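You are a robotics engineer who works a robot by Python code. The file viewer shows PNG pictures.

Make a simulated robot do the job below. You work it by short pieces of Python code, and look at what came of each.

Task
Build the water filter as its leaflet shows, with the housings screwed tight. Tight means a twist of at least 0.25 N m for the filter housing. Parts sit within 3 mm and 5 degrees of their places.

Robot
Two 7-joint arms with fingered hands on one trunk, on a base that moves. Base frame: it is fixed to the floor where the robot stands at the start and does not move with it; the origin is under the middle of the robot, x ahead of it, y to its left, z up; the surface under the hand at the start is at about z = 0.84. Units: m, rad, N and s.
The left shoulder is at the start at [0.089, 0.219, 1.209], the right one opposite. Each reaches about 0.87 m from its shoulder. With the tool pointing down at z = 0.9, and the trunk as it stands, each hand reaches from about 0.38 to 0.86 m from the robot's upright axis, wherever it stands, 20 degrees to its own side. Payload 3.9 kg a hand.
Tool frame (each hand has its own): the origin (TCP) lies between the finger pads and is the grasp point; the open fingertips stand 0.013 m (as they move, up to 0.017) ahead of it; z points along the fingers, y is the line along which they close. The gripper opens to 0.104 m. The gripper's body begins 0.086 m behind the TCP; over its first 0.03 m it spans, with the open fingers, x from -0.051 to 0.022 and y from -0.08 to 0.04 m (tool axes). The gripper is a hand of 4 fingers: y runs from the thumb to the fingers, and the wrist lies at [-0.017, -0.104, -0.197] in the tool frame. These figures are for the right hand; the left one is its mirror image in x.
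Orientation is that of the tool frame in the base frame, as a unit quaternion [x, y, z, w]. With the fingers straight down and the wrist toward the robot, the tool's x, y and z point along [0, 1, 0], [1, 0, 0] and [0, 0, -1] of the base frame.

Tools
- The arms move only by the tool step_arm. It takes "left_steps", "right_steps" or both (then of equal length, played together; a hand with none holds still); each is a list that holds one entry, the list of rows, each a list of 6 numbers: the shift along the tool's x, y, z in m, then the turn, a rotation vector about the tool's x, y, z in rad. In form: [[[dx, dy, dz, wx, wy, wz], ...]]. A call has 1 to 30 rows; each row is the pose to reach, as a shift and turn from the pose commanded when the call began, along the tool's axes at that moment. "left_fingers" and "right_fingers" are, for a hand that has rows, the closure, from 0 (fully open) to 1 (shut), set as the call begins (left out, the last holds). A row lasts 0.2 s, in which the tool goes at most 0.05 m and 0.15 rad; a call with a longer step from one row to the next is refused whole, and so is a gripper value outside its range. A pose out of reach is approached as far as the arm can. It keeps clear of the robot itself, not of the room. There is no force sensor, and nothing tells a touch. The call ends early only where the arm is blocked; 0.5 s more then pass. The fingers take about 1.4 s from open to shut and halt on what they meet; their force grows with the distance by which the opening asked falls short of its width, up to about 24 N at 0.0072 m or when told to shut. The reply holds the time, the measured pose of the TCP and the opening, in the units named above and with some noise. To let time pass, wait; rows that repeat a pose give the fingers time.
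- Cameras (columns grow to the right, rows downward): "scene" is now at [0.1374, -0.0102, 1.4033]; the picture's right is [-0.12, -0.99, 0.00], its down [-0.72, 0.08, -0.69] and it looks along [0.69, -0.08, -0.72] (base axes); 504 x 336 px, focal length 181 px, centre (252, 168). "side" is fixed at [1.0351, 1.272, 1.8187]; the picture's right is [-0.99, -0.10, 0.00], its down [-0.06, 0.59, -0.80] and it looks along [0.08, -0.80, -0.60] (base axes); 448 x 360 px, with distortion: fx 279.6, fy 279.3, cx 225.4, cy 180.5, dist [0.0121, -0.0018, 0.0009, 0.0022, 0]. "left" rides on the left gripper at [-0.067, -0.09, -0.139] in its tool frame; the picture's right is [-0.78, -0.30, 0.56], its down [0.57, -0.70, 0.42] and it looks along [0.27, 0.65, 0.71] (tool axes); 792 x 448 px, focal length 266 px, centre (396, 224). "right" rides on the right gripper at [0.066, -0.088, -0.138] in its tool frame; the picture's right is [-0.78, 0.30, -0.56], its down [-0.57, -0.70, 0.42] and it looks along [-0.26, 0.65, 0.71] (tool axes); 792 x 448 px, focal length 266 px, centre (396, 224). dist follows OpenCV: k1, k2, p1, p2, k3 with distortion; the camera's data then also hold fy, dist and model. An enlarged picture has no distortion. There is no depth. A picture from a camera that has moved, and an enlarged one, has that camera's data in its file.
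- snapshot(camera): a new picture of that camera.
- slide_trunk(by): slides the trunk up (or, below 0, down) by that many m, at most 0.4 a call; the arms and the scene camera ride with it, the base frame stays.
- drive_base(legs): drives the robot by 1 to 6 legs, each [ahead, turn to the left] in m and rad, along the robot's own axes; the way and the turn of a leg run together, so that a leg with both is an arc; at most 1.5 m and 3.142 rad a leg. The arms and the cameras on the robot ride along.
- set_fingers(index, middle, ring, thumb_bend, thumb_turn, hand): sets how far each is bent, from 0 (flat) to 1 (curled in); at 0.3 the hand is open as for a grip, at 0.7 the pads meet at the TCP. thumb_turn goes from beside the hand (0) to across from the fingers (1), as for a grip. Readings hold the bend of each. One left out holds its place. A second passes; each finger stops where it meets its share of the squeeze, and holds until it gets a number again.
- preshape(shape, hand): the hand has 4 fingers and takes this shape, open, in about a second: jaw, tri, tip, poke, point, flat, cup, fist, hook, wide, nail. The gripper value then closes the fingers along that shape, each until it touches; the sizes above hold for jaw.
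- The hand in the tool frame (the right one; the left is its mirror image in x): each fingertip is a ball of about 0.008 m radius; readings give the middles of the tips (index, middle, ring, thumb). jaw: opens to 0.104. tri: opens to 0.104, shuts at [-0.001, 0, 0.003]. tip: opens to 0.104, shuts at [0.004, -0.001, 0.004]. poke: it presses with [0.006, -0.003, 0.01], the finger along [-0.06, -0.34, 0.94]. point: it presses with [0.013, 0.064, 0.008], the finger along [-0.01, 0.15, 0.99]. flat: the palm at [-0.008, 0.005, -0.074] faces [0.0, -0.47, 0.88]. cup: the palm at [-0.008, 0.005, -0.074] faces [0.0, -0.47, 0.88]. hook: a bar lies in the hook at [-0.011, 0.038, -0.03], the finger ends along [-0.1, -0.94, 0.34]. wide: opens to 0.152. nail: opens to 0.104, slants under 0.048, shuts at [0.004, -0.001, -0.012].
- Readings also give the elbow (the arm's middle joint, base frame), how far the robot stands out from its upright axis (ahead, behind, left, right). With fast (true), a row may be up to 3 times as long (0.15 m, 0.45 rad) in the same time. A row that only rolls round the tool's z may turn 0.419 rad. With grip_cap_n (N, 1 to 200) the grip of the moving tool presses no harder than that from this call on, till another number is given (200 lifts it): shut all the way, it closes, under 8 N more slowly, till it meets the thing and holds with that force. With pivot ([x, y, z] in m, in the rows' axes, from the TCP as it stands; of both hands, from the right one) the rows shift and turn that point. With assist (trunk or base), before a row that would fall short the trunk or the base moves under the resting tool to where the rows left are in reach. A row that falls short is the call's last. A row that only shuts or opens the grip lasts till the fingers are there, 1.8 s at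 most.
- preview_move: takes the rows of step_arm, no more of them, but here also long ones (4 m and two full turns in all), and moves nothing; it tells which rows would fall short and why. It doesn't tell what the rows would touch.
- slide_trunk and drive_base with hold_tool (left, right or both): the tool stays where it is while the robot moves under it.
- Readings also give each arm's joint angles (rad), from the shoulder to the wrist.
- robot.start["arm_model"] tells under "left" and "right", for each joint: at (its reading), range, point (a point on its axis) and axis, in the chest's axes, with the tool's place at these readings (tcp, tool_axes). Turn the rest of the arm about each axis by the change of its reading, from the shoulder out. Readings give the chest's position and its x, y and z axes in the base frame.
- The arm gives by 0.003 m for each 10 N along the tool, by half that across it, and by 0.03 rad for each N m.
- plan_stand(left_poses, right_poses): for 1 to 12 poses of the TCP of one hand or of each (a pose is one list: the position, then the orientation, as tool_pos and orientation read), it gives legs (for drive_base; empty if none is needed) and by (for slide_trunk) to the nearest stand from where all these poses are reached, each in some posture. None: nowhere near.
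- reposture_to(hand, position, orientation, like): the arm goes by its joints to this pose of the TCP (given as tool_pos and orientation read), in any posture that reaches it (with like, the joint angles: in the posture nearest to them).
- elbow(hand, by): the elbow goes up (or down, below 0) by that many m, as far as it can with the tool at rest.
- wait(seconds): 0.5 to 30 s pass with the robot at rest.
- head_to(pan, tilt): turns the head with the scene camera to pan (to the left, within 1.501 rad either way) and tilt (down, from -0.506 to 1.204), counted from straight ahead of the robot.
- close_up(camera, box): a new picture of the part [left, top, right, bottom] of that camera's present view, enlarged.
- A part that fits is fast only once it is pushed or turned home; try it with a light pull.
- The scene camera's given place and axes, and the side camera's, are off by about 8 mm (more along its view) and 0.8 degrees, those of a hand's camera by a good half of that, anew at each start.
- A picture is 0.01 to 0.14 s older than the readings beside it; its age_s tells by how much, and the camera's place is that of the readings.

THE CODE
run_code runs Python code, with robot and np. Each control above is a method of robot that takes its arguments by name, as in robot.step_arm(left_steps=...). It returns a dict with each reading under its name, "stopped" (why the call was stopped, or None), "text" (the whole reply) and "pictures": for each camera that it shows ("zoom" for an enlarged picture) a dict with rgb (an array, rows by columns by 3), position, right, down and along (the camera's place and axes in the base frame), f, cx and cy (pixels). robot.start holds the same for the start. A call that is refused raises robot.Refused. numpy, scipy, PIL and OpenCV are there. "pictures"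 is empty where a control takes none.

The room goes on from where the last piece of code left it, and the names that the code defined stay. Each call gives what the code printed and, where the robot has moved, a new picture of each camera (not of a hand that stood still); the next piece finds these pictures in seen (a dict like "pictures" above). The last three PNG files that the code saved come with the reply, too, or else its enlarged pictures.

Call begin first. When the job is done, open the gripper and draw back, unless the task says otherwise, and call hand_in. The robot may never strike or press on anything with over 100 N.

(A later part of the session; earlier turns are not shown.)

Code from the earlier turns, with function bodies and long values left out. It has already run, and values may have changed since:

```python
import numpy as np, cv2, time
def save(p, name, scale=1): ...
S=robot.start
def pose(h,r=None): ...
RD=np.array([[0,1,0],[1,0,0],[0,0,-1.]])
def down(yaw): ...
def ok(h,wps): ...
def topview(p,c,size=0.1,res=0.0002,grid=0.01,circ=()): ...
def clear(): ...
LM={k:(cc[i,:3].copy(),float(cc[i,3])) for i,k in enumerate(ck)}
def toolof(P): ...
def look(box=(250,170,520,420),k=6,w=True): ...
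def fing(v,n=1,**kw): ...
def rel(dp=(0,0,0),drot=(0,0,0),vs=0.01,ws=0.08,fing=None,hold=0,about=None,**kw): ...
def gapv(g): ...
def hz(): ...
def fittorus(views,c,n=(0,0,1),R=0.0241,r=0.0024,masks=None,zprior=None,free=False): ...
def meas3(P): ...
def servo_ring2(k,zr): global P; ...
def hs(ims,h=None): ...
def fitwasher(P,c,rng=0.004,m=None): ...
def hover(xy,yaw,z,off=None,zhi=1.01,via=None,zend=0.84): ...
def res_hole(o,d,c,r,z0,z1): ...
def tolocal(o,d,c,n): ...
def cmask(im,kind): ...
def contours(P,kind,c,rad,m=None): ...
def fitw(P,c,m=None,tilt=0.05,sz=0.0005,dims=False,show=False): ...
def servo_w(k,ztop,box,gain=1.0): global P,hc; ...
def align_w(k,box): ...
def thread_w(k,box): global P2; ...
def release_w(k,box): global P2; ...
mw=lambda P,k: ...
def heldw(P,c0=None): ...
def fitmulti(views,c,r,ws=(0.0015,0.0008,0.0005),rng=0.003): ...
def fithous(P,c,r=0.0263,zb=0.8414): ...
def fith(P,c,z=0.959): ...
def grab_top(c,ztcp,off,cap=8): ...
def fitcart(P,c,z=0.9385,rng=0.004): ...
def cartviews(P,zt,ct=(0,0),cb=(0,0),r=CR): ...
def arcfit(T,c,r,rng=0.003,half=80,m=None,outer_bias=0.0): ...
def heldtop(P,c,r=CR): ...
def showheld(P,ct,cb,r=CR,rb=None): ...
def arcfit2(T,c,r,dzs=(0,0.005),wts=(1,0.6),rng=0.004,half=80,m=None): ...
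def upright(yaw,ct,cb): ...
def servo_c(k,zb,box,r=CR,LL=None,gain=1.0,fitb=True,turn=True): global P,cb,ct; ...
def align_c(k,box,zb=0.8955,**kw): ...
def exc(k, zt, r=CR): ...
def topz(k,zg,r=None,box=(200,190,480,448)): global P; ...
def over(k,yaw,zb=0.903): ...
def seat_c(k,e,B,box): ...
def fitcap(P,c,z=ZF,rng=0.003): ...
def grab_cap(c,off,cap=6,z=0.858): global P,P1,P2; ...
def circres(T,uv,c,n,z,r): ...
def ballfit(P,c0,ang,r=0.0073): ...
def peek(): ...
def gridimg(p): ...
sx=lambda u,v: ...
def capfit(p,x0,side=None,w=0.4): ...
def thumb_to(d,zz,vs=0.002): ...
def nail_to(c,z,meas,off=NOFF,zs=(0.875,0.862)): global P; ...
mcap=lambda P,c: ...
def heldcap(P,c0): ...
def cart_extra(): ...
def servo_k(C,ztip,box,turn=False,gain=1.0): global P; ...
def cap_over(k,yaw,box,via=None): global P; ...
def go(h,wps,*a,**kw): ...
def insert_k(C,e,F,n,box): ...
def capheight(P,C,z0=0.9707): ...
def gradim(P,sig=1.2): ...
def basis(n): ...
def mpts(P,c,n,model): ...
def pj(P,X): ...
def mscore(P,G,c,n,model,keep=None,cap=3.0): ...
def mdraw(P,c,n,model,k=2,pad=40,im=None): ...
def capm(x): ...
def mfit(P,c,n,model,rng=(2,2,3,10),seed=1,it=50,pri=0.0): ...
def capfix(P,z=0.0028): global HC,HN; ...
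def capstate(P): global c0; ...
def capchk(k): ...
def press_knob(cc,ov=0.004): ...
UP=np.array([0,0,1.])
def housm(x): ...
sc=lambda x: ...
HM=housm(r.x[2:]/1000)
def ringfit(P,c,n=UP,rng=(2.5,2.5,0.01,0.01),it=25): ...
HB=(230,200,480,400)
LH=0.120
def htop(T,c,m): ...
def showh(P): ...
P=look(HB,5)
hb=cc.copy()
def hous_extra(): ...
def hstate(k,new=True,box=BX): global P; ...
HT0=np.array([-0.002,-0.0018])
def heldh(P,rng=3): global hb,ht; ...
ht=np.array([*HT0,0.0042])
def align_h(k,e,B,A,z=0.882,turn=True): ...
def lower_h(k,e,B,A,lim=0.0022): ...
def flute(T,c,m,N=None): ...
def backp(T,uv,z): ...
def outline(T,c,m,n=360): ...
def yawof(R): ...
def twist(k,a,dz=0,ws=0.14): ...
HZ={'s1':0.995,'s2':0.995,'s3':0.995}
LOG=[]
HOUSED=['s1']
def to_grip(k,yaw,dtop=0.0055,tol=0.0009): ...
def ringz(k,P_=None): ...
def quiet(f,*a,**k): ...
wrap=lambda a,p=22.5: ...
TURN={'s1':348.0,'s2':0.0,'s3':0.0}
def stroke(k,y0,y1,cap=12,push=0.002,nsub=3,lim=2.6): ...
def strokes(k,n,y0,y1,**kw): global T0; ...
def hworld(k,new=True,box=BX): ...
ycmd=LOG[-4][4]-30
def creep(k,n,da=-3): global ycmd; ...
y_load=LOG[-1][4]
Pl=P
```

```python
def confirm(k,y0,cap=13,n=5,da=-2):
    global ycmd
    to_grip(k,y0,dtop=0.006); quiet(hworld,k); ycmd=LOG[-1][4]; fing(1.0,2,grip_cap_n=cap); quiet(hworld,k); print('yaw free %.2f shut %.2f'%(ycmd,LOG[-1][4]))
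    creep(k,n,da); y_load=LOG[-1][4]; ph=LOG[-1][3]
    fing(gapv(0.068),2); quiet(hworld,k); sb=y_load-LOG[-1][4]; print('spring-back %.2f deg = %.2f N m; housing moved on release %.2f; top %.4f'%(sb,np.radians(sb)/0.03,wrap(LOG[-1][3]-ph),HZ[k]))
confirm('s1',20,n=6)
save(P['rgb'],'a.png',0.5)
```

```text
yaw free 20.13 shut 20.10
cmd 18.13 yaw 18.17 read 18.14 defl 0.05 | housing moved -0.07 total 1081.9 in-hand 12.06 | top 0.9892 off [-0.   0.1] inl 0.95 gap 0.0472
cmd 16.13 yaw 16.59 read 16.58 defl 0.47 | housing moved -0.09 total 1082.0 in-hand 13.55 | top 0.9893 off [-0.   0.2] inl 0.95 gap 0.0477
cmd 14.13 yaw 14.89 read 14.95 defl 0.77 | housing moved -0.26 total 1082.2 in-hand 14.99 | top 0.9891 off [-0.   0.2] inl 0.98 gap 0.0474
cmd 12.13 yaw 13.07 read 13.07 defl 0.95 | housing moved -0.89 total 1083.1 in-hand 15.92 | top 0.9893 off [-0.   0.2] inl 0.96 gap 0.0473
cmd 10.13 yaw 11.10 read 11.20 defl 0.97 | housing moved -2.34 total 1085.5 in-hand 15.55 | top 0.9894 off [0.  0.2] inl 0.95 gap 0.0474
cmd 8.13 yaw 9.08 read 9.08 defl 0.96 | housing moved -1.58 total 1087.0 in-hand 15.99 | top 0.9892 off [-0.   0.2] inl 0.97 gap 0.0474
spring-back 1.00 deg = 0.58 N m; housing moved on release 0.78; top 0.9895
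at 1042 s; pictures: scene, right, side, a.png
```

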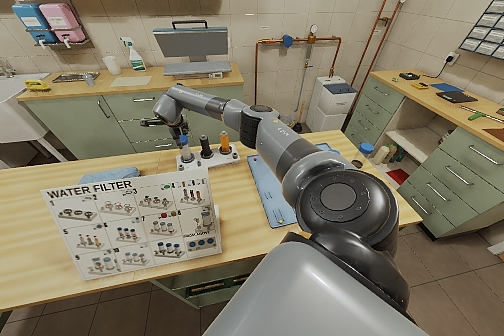

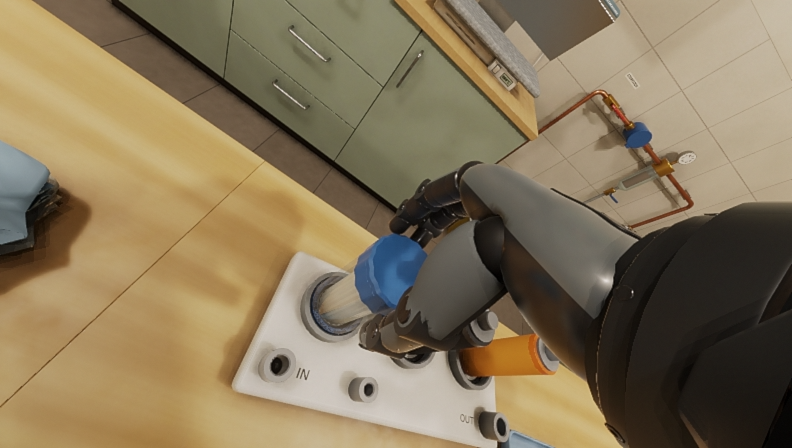

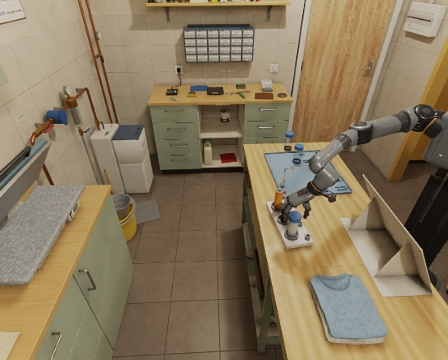

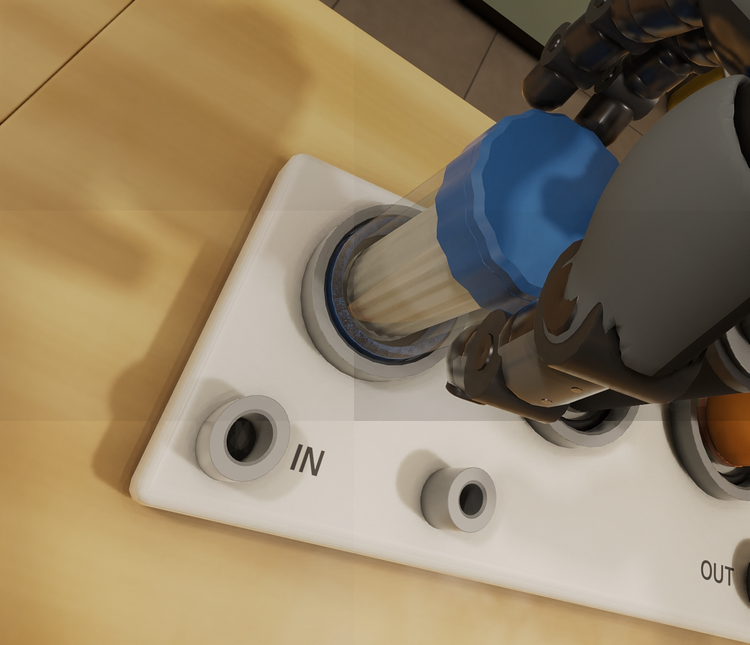

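```python
rel([0,0,1.05-pose('right')[0][2]],vs=0.015)
go('right',[((0.79,0.10,1.06),down(-20))],vs=0.03,quiet=True); fing(gapv(0.076),1)
H2=np.array([0.743,-0.294])
hover(H2,-55,0.997,off=np.zeros(3),zhi=1.04,via=[((0.75,-0.12,1.05),down(-40))],zend=0.95)
P=look((270,200,480,420)); c=fith(P,H2,0.9614); print(c); cb_,_,s=ringfit(P,[c[0],c[1],0.8414]); print(cb_,s)
save(hs([mdraw(P,cb_,UP,HM,2),topview(P,c,0.07,0.0001,circ=(0.0254,))],500),'a.png')
```

```text
right at [ 0.7409 -0.2922  1.0438] err mm [-2.1  1.8  3.8] deg [ 0.01  0.36 -0.45] gap 0.0754 t 1049.4
right at [ 0.7436 -0.2948  0.9934] err mm [ 0.6 -0.8 -3.6] deg [-0.07 -0.14  0.17] gap 0.0754 t 1050.3
elbow [ 0.418 -0.24   1.422] leaf 0.391 q [0.546, 2.265, -1.489, 1.609, -1.648, 0.702, -1.538]
[ 0.7419 -0.2955  0.9614]
[ 0.7419 -0.2959  0.8414] 0.94626387757486
at 1051 s; pictures: scene, right, side, a.png
```

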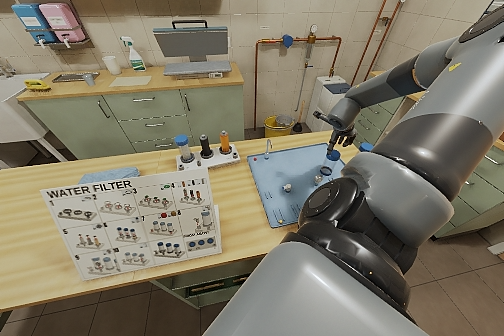

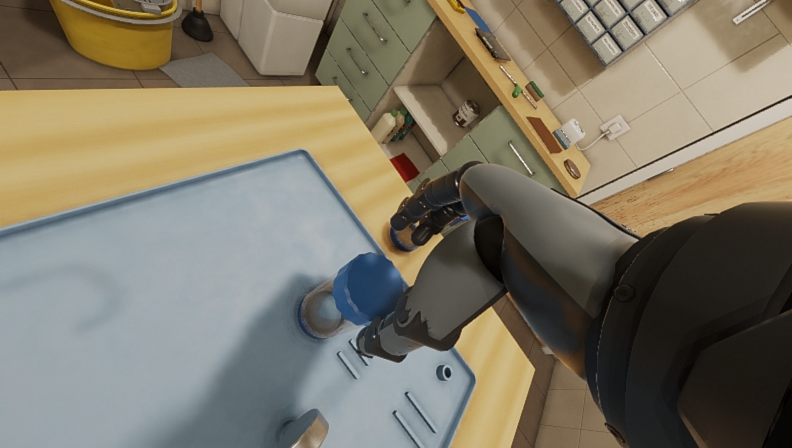

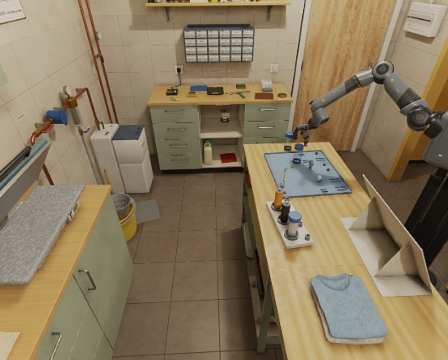

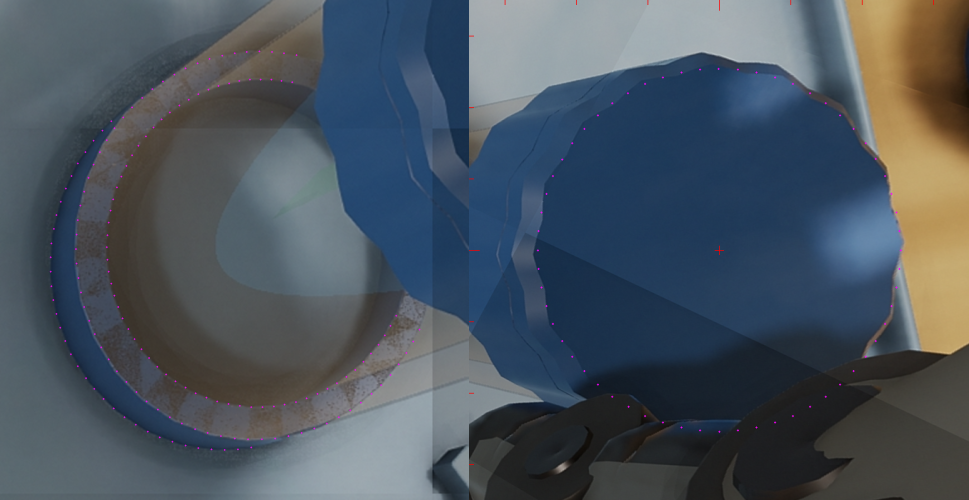

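```python
HOFF2=RD@np.array([*HT0,0])
def take_h(cb_,ztab):
    global P,ht,hb
    t,R=toolof(P); d=np.array([cb_[0],cb_[1],ztab+LH-0.006])-R@HOFF2-t; rel([d[0],d[1],d[2]*0.5],vs=0.01)
    P=look((270,200,480,420)); cb_,_,s=ringfit(P,cb_); print(cb_,s)
    grab_top(cb_,ztab+LH-0.0062,HOFF2,cap=10)
    t,R=hz(); hb=RD@R.T@(cb_-t); ht=np.array([*HT0,hb[2]+LH]); print(hb,ht)
    rel([0,0,0.02],vs=0.007); P=look(HB,5); print(heldh(P,5),hb,ht,S['right_finger_gap'])
    rel([0,0,0.03],vs=0.015); P=look(HB,5); print(heldh(P,5),hb,ht,S['right_finger_gap'])
take_h(cb_,0.8414)
save(showh(P),'a.png',0.7)
```

```text
[ 0.742  -0.2969  0.8414] 0.9515597904515066
at [ 0.7458 -0.2975  0.9547] off [-0.9399 -0.7289 -0.4648]
0.0484 [[0.0098, 0.0314, 0.0038], [-0.0107, 0.0316, 0.0039], [-0.0297, -0.0053, -0.0585], [-0.0002, -0.0338, 0.0032]]
[-0.0029 -0.0031 -0.1131] [-0.002  -0.0018  0.0069]
0.9330630243970349 [-0.0024 -0.0032 -0.1153] [-0.002  -0.0017  0.0046] 0.0481
0.9831791777141512 [-0.0031 -0.0016 -0.1151] [-0.0019 -0.0016  0.0049] 0.0476
at 1060 s; pictures: scene, right, side, a.png
```

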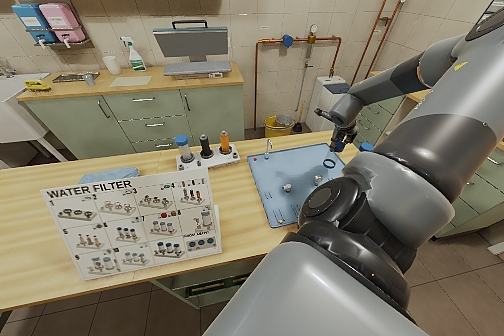

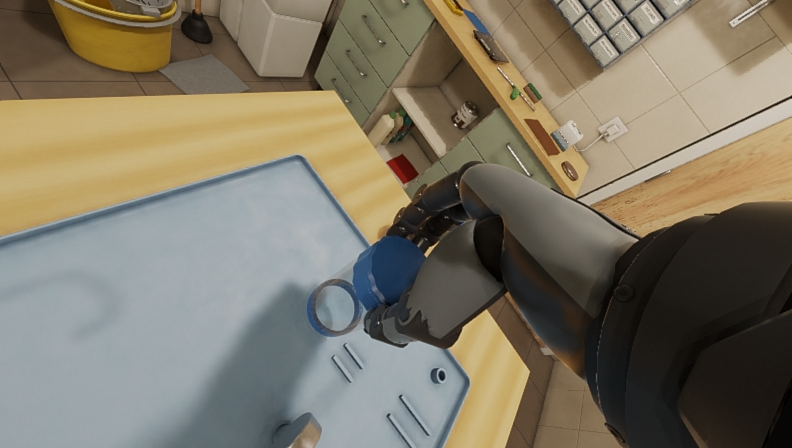

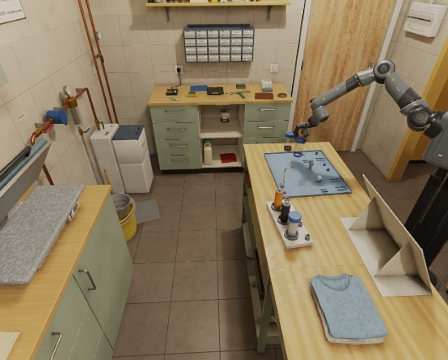

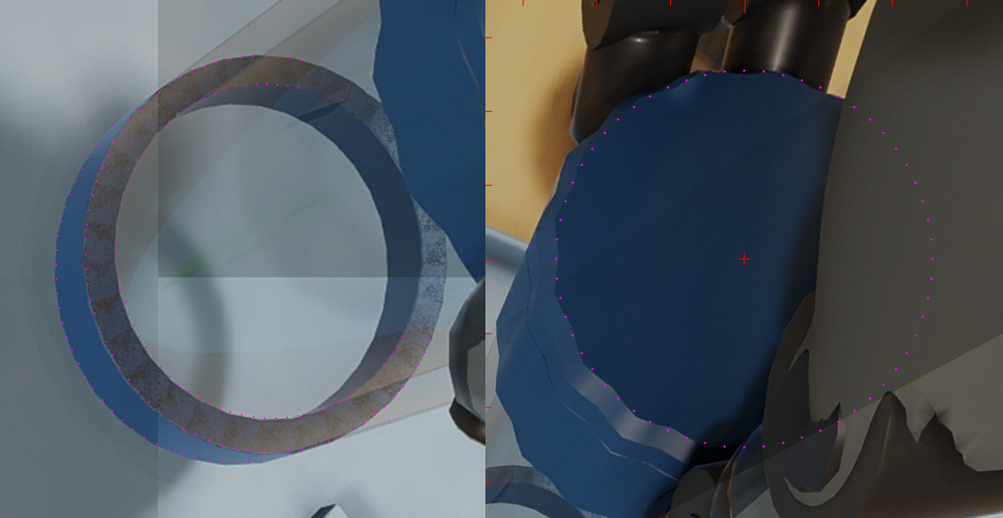

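```python
def hous_extra():
    t,R=pose('right')
    return np.vstack([exc(k,0.97) for k in ('s1','s2','s3')]+[np.array([[*(RD@(hb+(ht-hb)*s)),0.028] for s in np.linspace(0,1,8)])]+[np.array([[*(R.T@(np.array([*LM[j][0][:2],z])-t)),0.028] for z in np.linspace(0.888,HZ[j]-0.01,8)]) for j in HOUSED])
def put_h(k,yaw,pre):
    w=pre+[((0.77,-0.02,1.125),down(-30)),((0.81,LM[k][0][1]-0.08,1.125),down(0)),((*LM[k][0][:2],1.12),down(yaw))]
    assert ok('right',w+[((*LM[k][0][:2],0.98),down(yaw))]); go('right',w,vs=0.025,ws=0.08,quiet=True); print(clear())
    e,B,A=hstate(k); assert np.linalg.norm(e[:2])<0.012 and B[2]>0.995
    rel([-e[0],-e[1],0.990-B[2]],drot=np.degrees(np.cross(A,UP)),about=B,vs=0.008)
    e,B,A=hstate(k); assert np.linalg.norm(e[:2])<0.004
    rel([-e[0],-e[1],0.974-B[2]],vs=0.006); e,B,A=hstate(k); assert np.linalg.norm(e[:2])<0.0035
    rel([-e[0]*0.5,-e[1]*0.5,0.888-B[2]],vs=0.010)
    e,B,A=hstate(k); print(clear())
    return align_h(k,e,B,A)
t,_=pose('right')
e,B,A=put_h('s2',25,[((t[0]+0.005,t[1]+0.01,1.06),down(-55)),((0.76,-0.16,1.10),down(-45))])
save(showh(P),'a.png',0.7)
```

```text
right at [0.8593 0.2746 1.1238] err mm [-0.  -0.7  3.8] deg [ 0.1  -0.06  0.16] gap 0.0476 t 1066.8
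elbow [ 0.564 -0.055  1.273] leaf 0.261 q [1.114, 1.194, -0.777, 1.025, -1.983, 1.169, -2.724]
top [-0.0019 -0.0016  0.0048] bot [-0.0036 -0.0011 -0.1152] 0.95 err mm [-3.21 -2.37] bot z 1.0084 tilt [0.8  0.01] inl 0.93 gap 0.0476
top [-0.0019 -0.0016  0.0048] bot [-0.0037 -0.001  -0.1152] 0.96 err mm [-0.83  0.84] bot z 0.9891 tilt [ 0.33 -0.06] inl 0.94 gap 0.0476
top [-0.0019 -0.0016  0.0048] bot [-0.0036 -0.0012 -0.1152] 0.98 err mm [ 0.12 -0.97] bot z 0.9740 tilt [ 0.25 -0.04] inl 0.94 gap 0.0476
top [-0.0019 -0.0016  0.0048] bot [-0.0035 -0.0011 -0.1151] 0.90 err mm [-0.1   0.21] bot z 0.8880 tilt [ 0.22 -0.1 ] inl 0.97 gap 0.0476
elbow [ 0.561 -0.052  1.229] leaf 0.205 q [0.963, 1.115, -0.838, 0.993, -2.032, 0.949, -2.665]
top [-0.0019 -0.0016  0.0049] bot [-0.0034 -0.0011 -0.1151] 0.89 err mm [ 0.19 -0.12] bot z 0.8822 tilt [ 0.15 -0.13] inl 0.96 gap 0.0476
at 1075 s; pictures: scene, right, side, a.png
```

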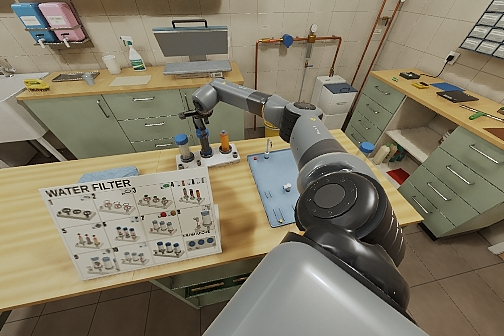

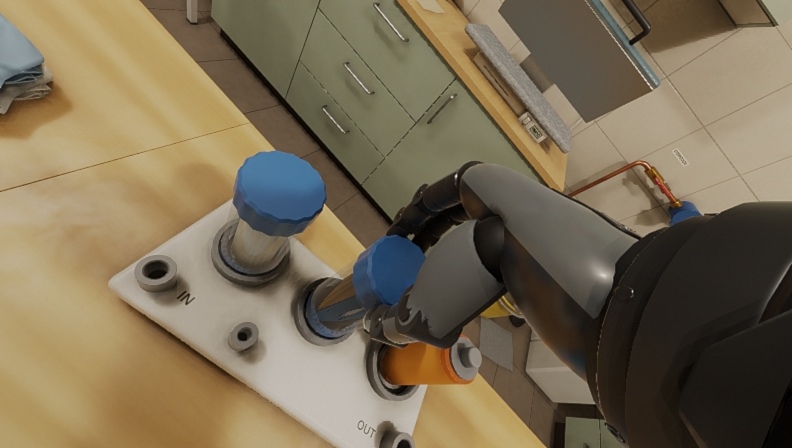

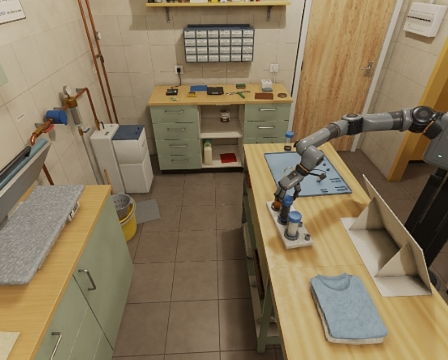

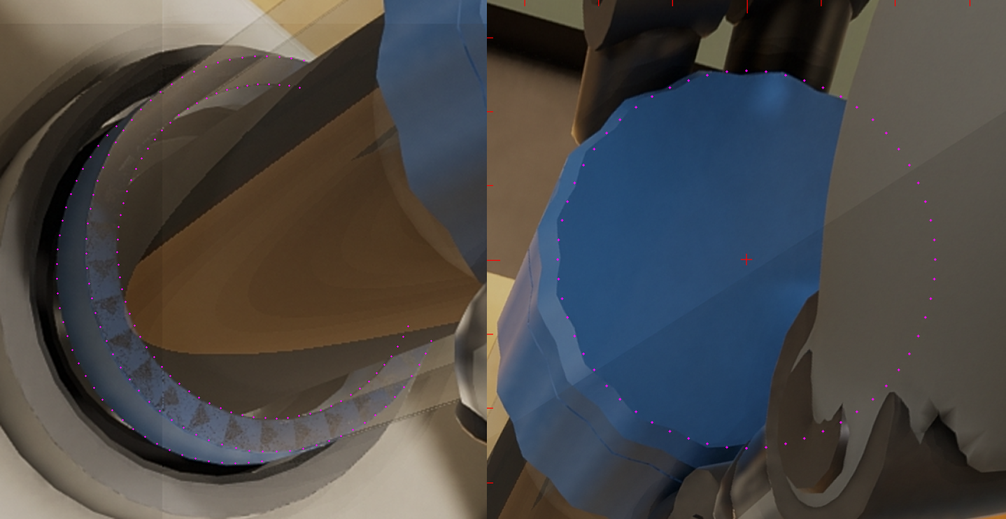

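```python
e,B,A,zc=lower_h('s2',e,B,A)
assert abs(B[2]-0.8751)<0.001
rel([0,0,max(0,B[2]-zc-0.0022)])
HOUSED=['s1','s2']; HZ['s2']=B[2]+LH
def first_stroke(k,tot,n=3):
    c,ph0,ya0=hworld(k)
    for i in range(n):
        twist(k,-tot/n,-0.0001); c,ph,ya=hworld(k)
    TURN[k]=ya0-ya-wrap((ph-ya)-(ph0-ya0)); print(TURN[k],clear())
    rel([0,0,0.002]); fing(gapv(0.068),2); hworld(k)
first_stroke('s2',57)
save(P['rgb'],'a.png',0.5)
```

```text
top [-0.002  -0.0019  0.0049] bot [-0.003  -0.0011 -0.1151] 0.90 err mm [0.47 0.74] bot z 0.8786 tilt [ 0.02 -0.33] inl 0.96 gap 0.0477
   cmd 0.8782
top [-0.002  -0.0018  0.0044] bot [-0.003  -0.0011 -0.1156] 0.90 err mm [0.09 0.08] bot z 0.8762 tilt [ 0.11 -0.24] inl 0.96 gap 0.0482
   cmd 0.8762
top [-0.0019 -0.0016  0.005 ] bot [-0.0039 -0.001  -0.115 ] 0.91 err mm [-0.28 -0.06] bot z 0.8752 tilt [0.02 0.02] inl 0.96 gap 0.048
   cmd 0.8742
top [-0.0019 -0.0016  0.0052] bot [-0.0041 -0.0011 -0.1148] 0.92 err mm [-0.32 -0.09] bot z 0.8751 tilt [0.08 0.04] inl 0.97 gap 0.048
   cmd 0.8722
s2 top 0.9950 off [-0.   0.2] phase -8.64 (amp 0.41 res 0.03) | yaw 25.20 in-hand 11.16  top-tcp 5.0 inl 0.96 gap 0.0480
s2 top 0.9951 off [0.  0.3] phase -5.68 (amp 0.41 res 0.03) | yaw 6.00 in-hand 10.82  top-tcp 5.3 inl 0.95 gap 0.0480
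s2 top 0.9954 off [0.  0.5] phase -1.89 (amp 0.41 res 0.03) | yaw -12.90 in-hand 11.01  top-tcp 5.6 inl 0.97 gap 0.0481
s2 top 0.9943 off [0.3 0. ] phase 1.33 (amp 0.41 res 0.03) | yaw -31.97 in-hand 10.80  top-tcp 5.0 inl 0.93 gap 0.0481
57.529999999999994 elbow [0.551 0.051 1.238] leaf 0.156 q [1.206, 0.819, -0.974, 0.661, -2.433, 1.443, -1.688]
s2 top 0.9954 off [-0.   0.8] phase 1.64 (amp 0.41 res 0.05) | yaw -31.98 in-hand 11.12  top-tcp 6.0 inl 0.96 gap 0.0687
at 1088 s; pictures: scene, right, side, a.png
```

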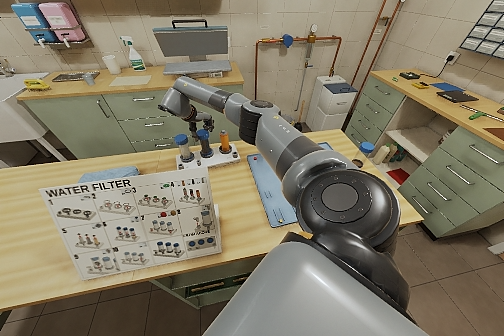

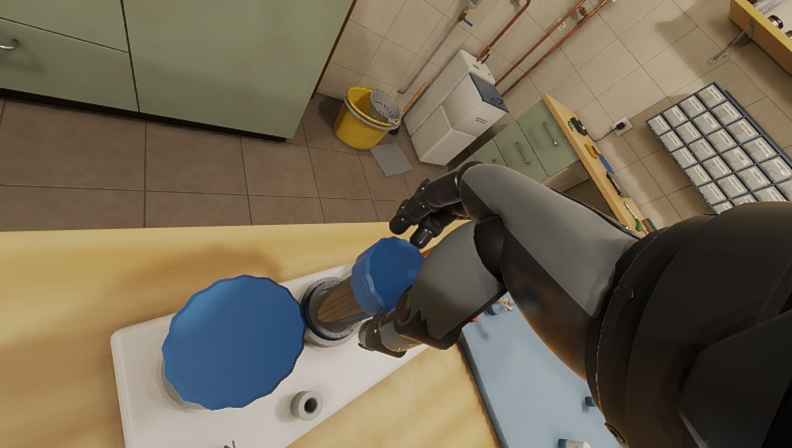

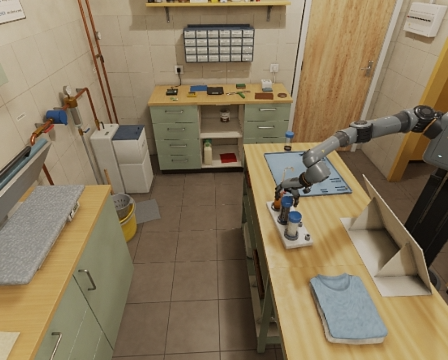

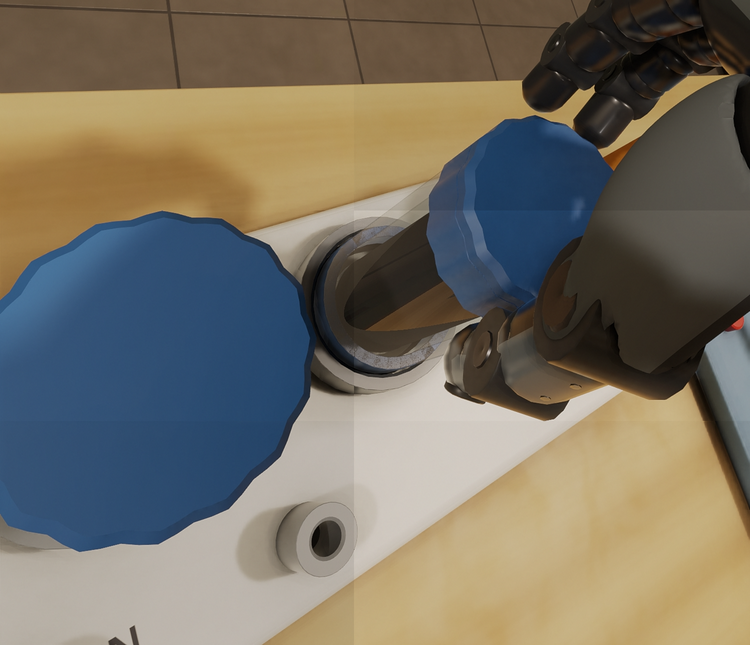

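```python
strokes('s2',6,30,-32,nsub=2)
```

```text
s2 turned 120 top 0.9948 lag [1.1, -0.5] inl 0.94 ring 0.8740 t 45
s2 turned 182 top 0.9944 lag [-0.1, 0.2] inl 0.93 ring 0.8735 t 93
s2 turned 244 top 0.9939 lag [0.9, 0.5] inl 0.96 ring 0.8733 t 138
s2 turned 306 top 0.9936 lag [0.2, -0.1] inl 0.96 ring 0.8728 t 182
s2 turned 369 top 0.9932 lag [-0.2, -0.7] inl 0.92 ring 0.8725 t 225
s2 turned 432 top 0.9931 lag [0.1, -1.0] inl 0.91 ring 0.8723 t 267
at 1159 s; pictures: scene, right, side, a.png
```

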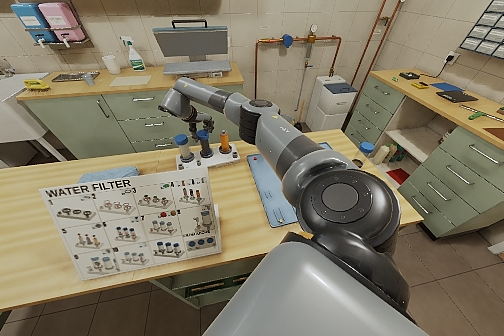

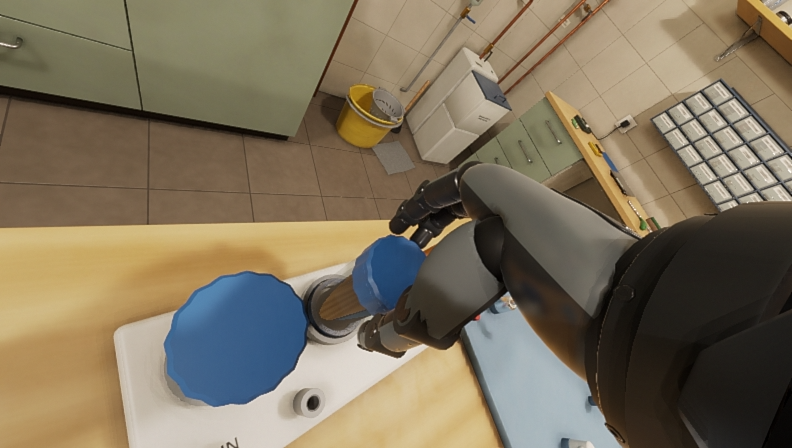

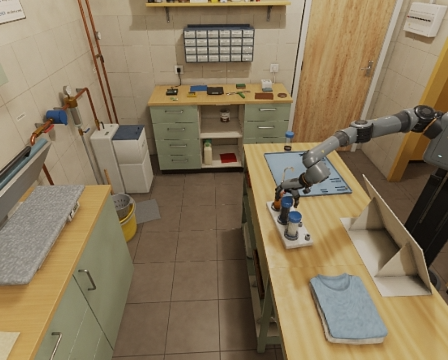

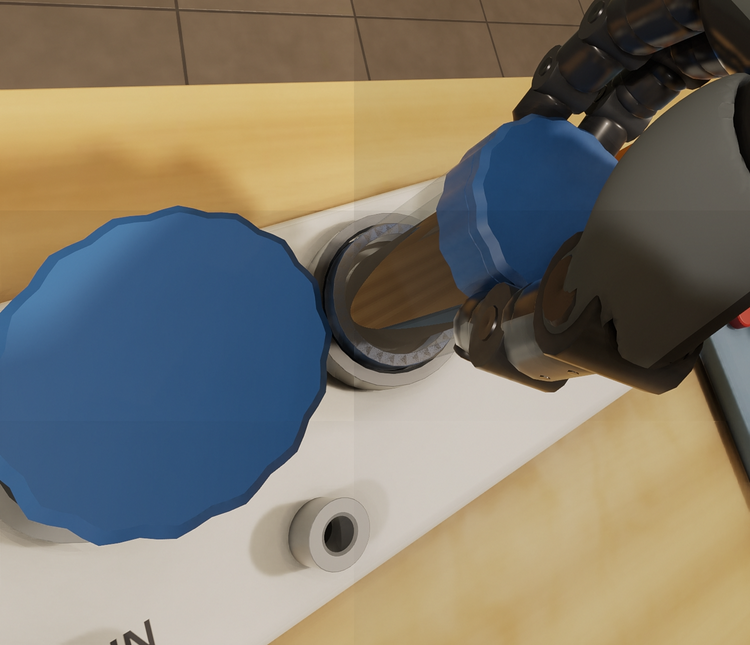

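```python
strokes('s2',6,30,-32,nsub=2)
```

```text
s2 turned 495 top 0.9926 lag [0.4, -0.6] inl 0.92 ring 0.8717 t 39
s2 turned 557 top 0.9924 lag [0.2, -0.6] inl 0.95 ring 0.8714 t 83
s2 turned 619 top 0.9919 lag [0.1, 0.1] inl 0.96 ring 0.8711 t 122
s2 turned 682 top 0.9914 lag [0.3, -0.4] inl 0.93 ring 0.8707 t 165
s2 turned 745 top 0.9913 lag [-0.0, -0.8] inl 0.93 ring 0.8704 t 211
s2 turned 807 top 0.9910 lag [1.0, -0.7] inl 0.92 ring 0.8700 t 262
at 1228 s; pictures: scene, side, a.png
```

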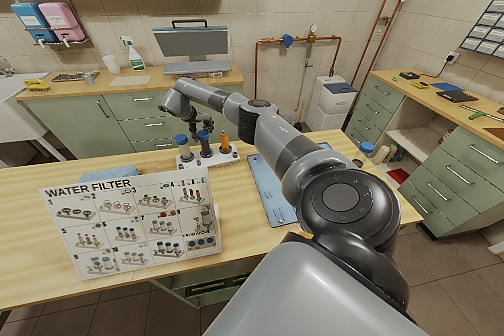

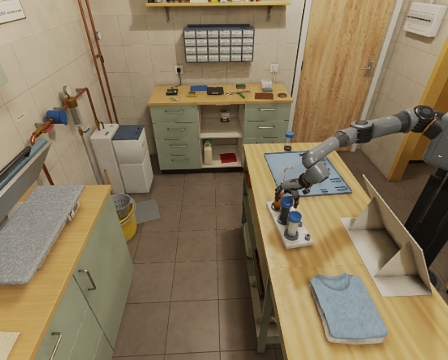

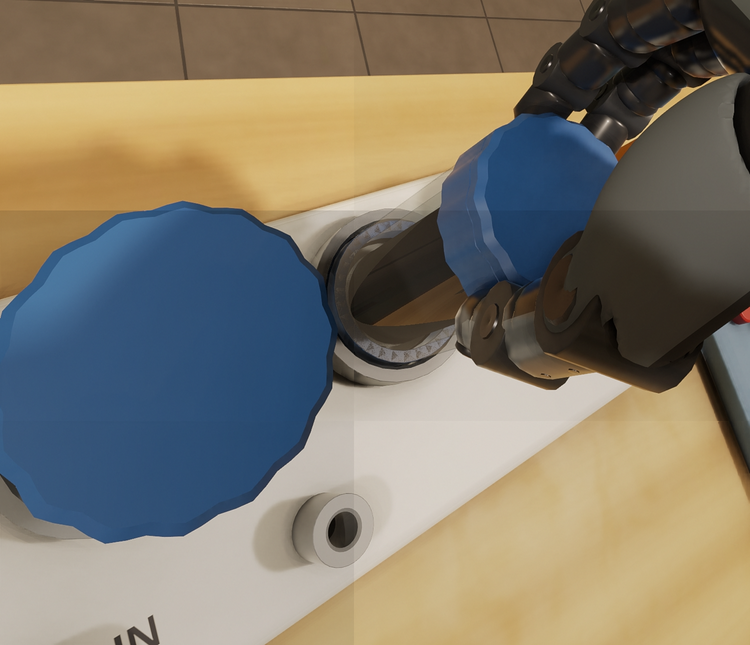

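```python
strokes('s2',5,30,-32,nsub=4)
```

```text
s2 turned 870 top 0.9906 lag [0.5, -0.8, -0.5, -0.6] inl 0.95 ring 0.8696 t 64
s2 turned 933 top 0.9901 lag [1.2, 0.9, -0.1, -0.2] inl 0.97 ring 0.8695 t 135
s2 turned 996 top 0.9899 lag [0.3, 0.1, -0.5, -1.8] inl 0.92 ring 0.8689 t 204
s2 turned 1056 top 0.9894 lag [1.6, 0.5, 0.3, 1.7] inl 0.94 ring 0.8687 t 270
s2 turned 1068 top 0.9890 lag [3.3] inl 0.95 ring 0.8687 t 304
STOP
at 1290 s; pictures: scene, right, side, a.png
```

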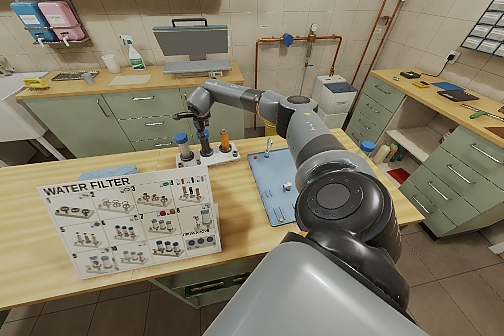

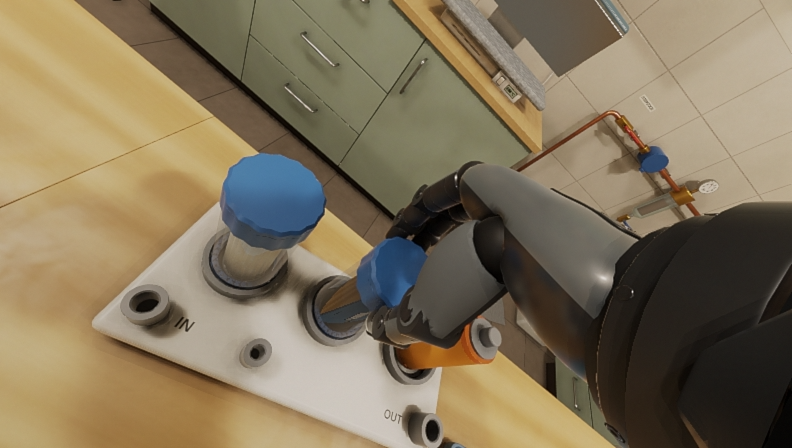

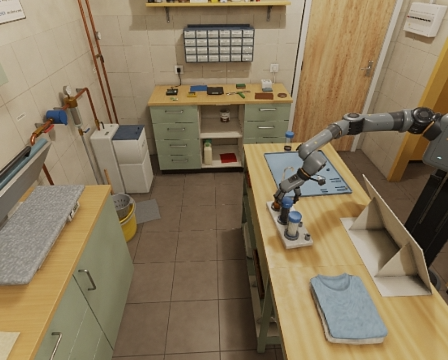

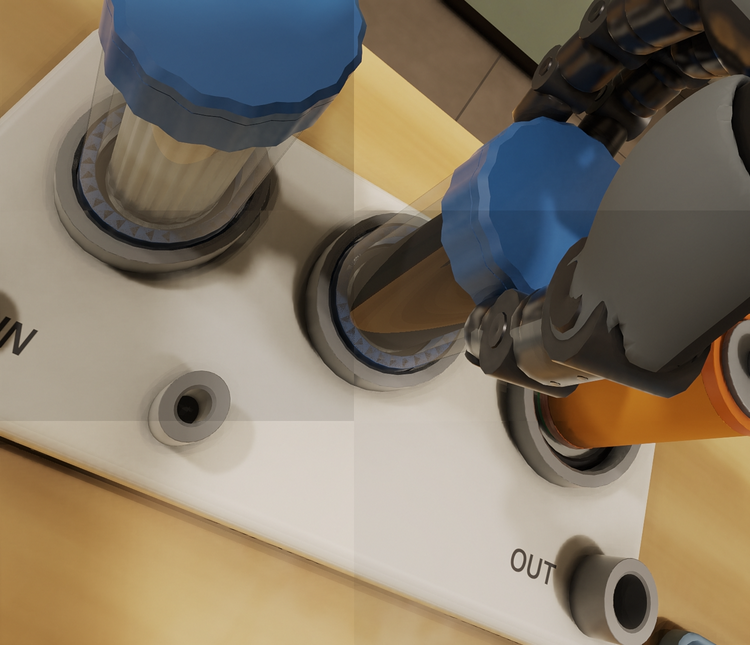

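```python
def finish(k,dcmd,n=5):
    global ycmd
    ycmd=dcmd; rel([0,0,0.0015]); creep(k,n); y_load=LOG[-1][4]
    fing(gapv(0.068),2); quiet(hworld,k); sb=y_load-LOG[-1][4]; print('spring-back %.2f deg = %.2f N m'%(sb,np.radians(sb)/0.03))
finish('s2',LOG[-2][4]-15.5)
confirm('s2',15,n=6)
save(P['rgb'],'a.png',0.5)
```

```text
cmd 11.73 yaw 11.98 read 11.93 defl 0.25 | housing moved -4.60 total 1072.5 in-hand 12.81 | top 0.9890 off [-0.   0.3] inl 0.96 gap 0.0475
cmd 8.73 yaw 9.22 read 9.17 defl 0.49 | housing moved -2.43 total 1075.0 in-hand 13.14 | top 0.9891 off [-0.   0.3] inl 0.97 gap 0.0475
cmd 5.73 yaw 6.22 read 6.32 defl 0.49 | housing moved -2.45 total 1077.4 in-hand 13.69 | top 0.9892 off [0.  0.4] inl 0.95 gap 0.0470
cmd 2.73 yaw 3.37 read 3.40 defl 0.64 | housing moved -2.19 total 1079.6 in-hand 14.35 | top 0.9893 off [0.  0.4] inl 0.95 gap 0.0470
cmd -0.27 yaw 0.59 read 0.65 defl 0.87 | housing moved -2.14 total 1081.8 in-hand 14.99 | top 0.9892 off [0.  0.5] inl 0.96 gap 0.0470
spring-back 0.70 deg = 0.41 N m
yaw free 15.24 shut 15.19
cmd 13.24 yaw 13.28 read 13.23 defl 0.04 | housing moved 0.03 total 1081.7 in-hand 3.17 | top 0.9892 off [-0.   0.4] inl 0.94 gap 0.0461
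cmd 11.24 yaw 11.74 read 11.61 defl 0.50 | housing moved -0.33 total 1082.1 in-hand 4.38 | top 0.9893 off [-0.   0.3] inl 0.97 gap 0.0455
cmd 9.24 yaw 9.91 read 9.82 defl 0.68 | housing moved -1.31 total 1083.4 in-hand 4.90 | top 0.9894 off [-0.   0.4] inl 0.96 gap 0.0468
cmd 7.24 yaw 8.06 read 8.03 defl 0.83 | housing moved -2.27 total 1085.6 in-hand 4.48 | top 0.9895 off [-0.   0.4] inl 0.95 gap 0.0468
cmd 5.24 yaw 5.97 read 6.00 defl 0.73 | housing moved -1.40 total 1087.0 in-hand 5.17 | top 0.9895 off [-0.   0.4] inl 0.94 gap 0.0468
cmd 3.24 yaw 4.27 read 4.30 defl 1.03 | housing moved -1.25 total 1088.3 in-hand 5.62 | top 0.9893 off [-0.   0.4] inl 0.94 gap 0.0468
spring-back 1.18 deg = 0.68 N m; housing moved on release 0.42; top 0.9893
at 1313 s; pictures: scene, right, side, a.png
```

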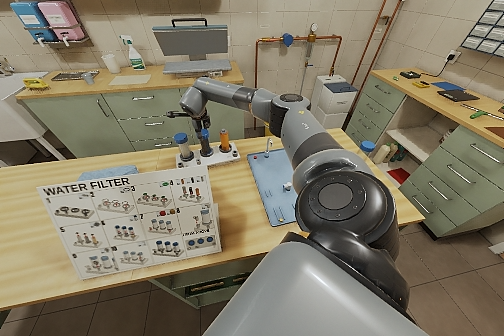

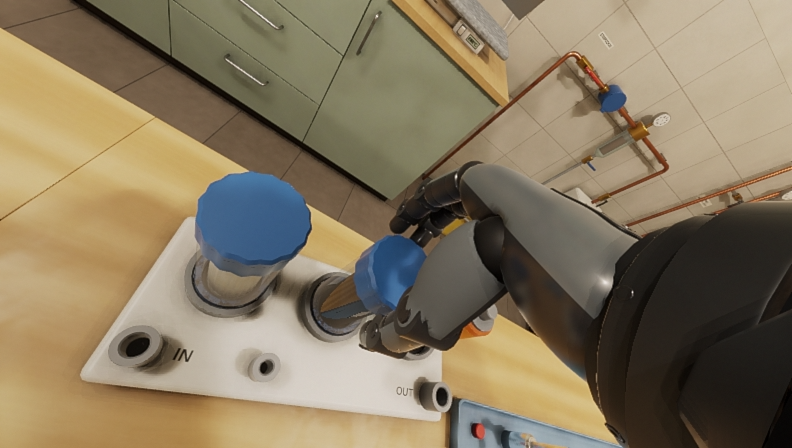

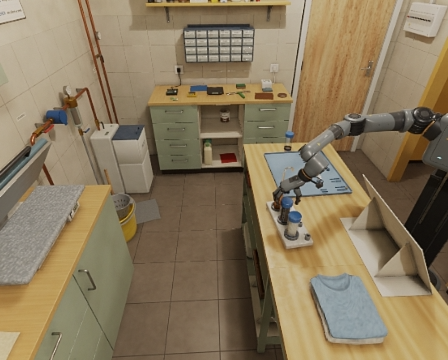

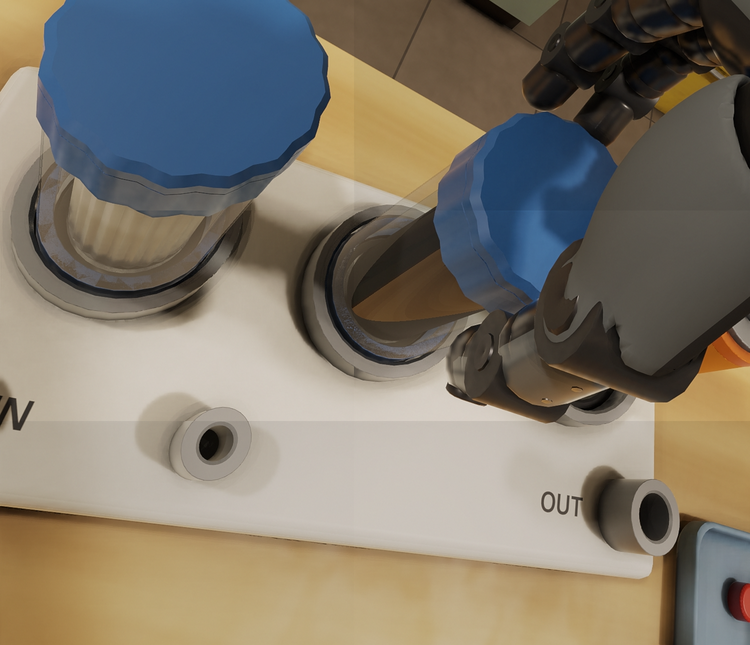

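```python
rel([0,0,1.05-pose('right')[0][2]],vs=0.015)
go('right',[((0.79,0.08,1.06),down(-20))],vs=0.03,quiet=True); fing(gapv(0.076),1)
H1=np.array([0.787,-0.468])
hover(H1,-55,0.995,off=np.zeros(3),zhi=1.04,via=[((0.75,-0.12,1.05),down(-40)),((0.76,-0.3,1.04),down(-55))],zend=0.95)
P=look((270,200,480,420)); c=fith(P,H1,0.959); print(c); cb_,_,s=ringfit(P,[c[0],c[1],0.839]); print(cb_,s)
save(hs([mdraw(P,cb_,UP,HM,2),topview(P,c,0.07,0.0001,circ=(0.0254,))],500),'a.png')
```

```text
right at [ 0.7882 -0.4673  1.0371] err mm [ 1.2  0.7 -2.9] deg [0.29 0.21 0.17] gap 0.0762 t 1321.2
elbow [ 0.446 -0.252  1.356] leaf 0.385 q [0.874, 2.061, -2.185, 0.972, -0.775, 0.476, -2.475]
[ 0.7864 -0.4666  0.959 ]
[ 0.7863 -0.4671  0.839 ] 0.9722312953830586
at 1323 s; pictures: scene, right, side, a.png
```

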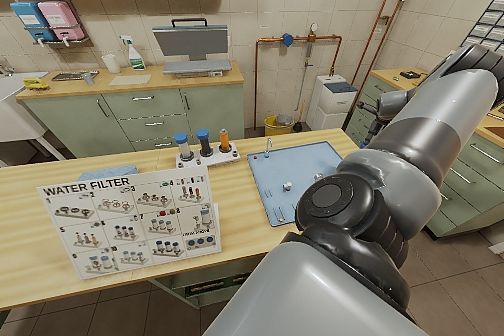

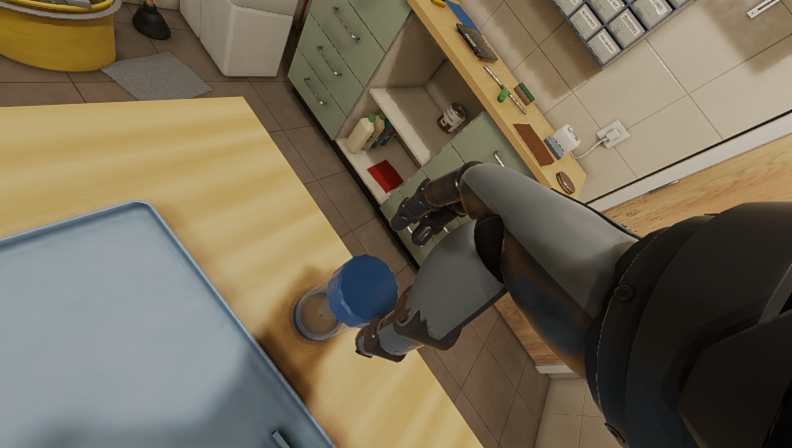

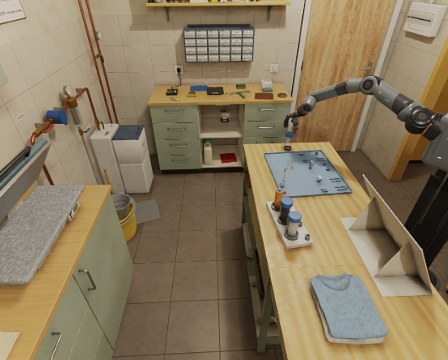

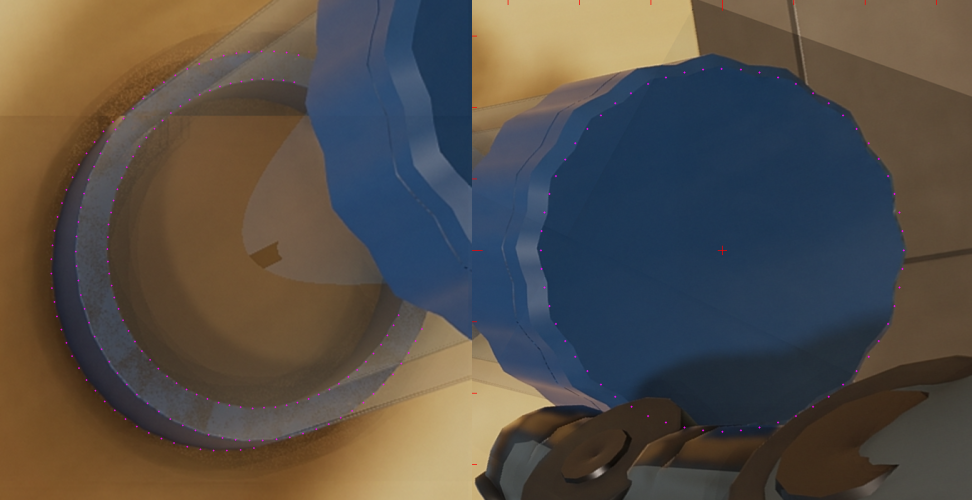

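```python
take_h(cb_,0.839)
t,_=pose('right'); print(clear())
pre=[((0.77,-0.40,1.05),down(-55)),((0.75,-0.28,1.08),down(-52)),((0.76,-0.16,1.10),down(-45))]
k='s3'
for yaw in (15,20):
    print(yaw,ok('right',pre+[((0.77,-0.02,1.125),down(-30)),((0.81,LM[k][0][1]-0.08,1.125),down(0)),((*LM[k][0][:2],1.12),down(yaw)),((*LM[k][0][:2],0.98),down(yaw))]))
save(showh(P),'a.png',0.7)
```

```text
[ 0.7871 -0.4664  0.839 ] 0.9725862894185037
at [ 0.7893 -0.4656  0.9511] off [-0.572   1.4181 -1.6748]
0.0473 [[0.01, 0.0312, 0.0038], [-0.011, 0.0326, 0.0037], [-0.0302, -0.0069, -0.0609], [0.0002, -0.035, 0.0028]]
[-0.0016 -0.0025 -0.1123] [-0.002  -0.0018  0.0077]
0.9642957517330665 [-0.0022 -0.0042 -0.1148] [-0.002  -0.0025  0.0052] 0.0469
0.9324618225675184 [-0.0022 -0.0043 -0.1148] [-0.002  -0.0025  0.0052] 0.0469
elbow [ 0.443 -0.252  1.36 ] leaf 0.385 q [0.852, 2.079, -2.138, 0.981, -0.808, 0.494, -2.459]
15 True
20 True
at 1334 s; pictures: scene, right, side, a.png
```

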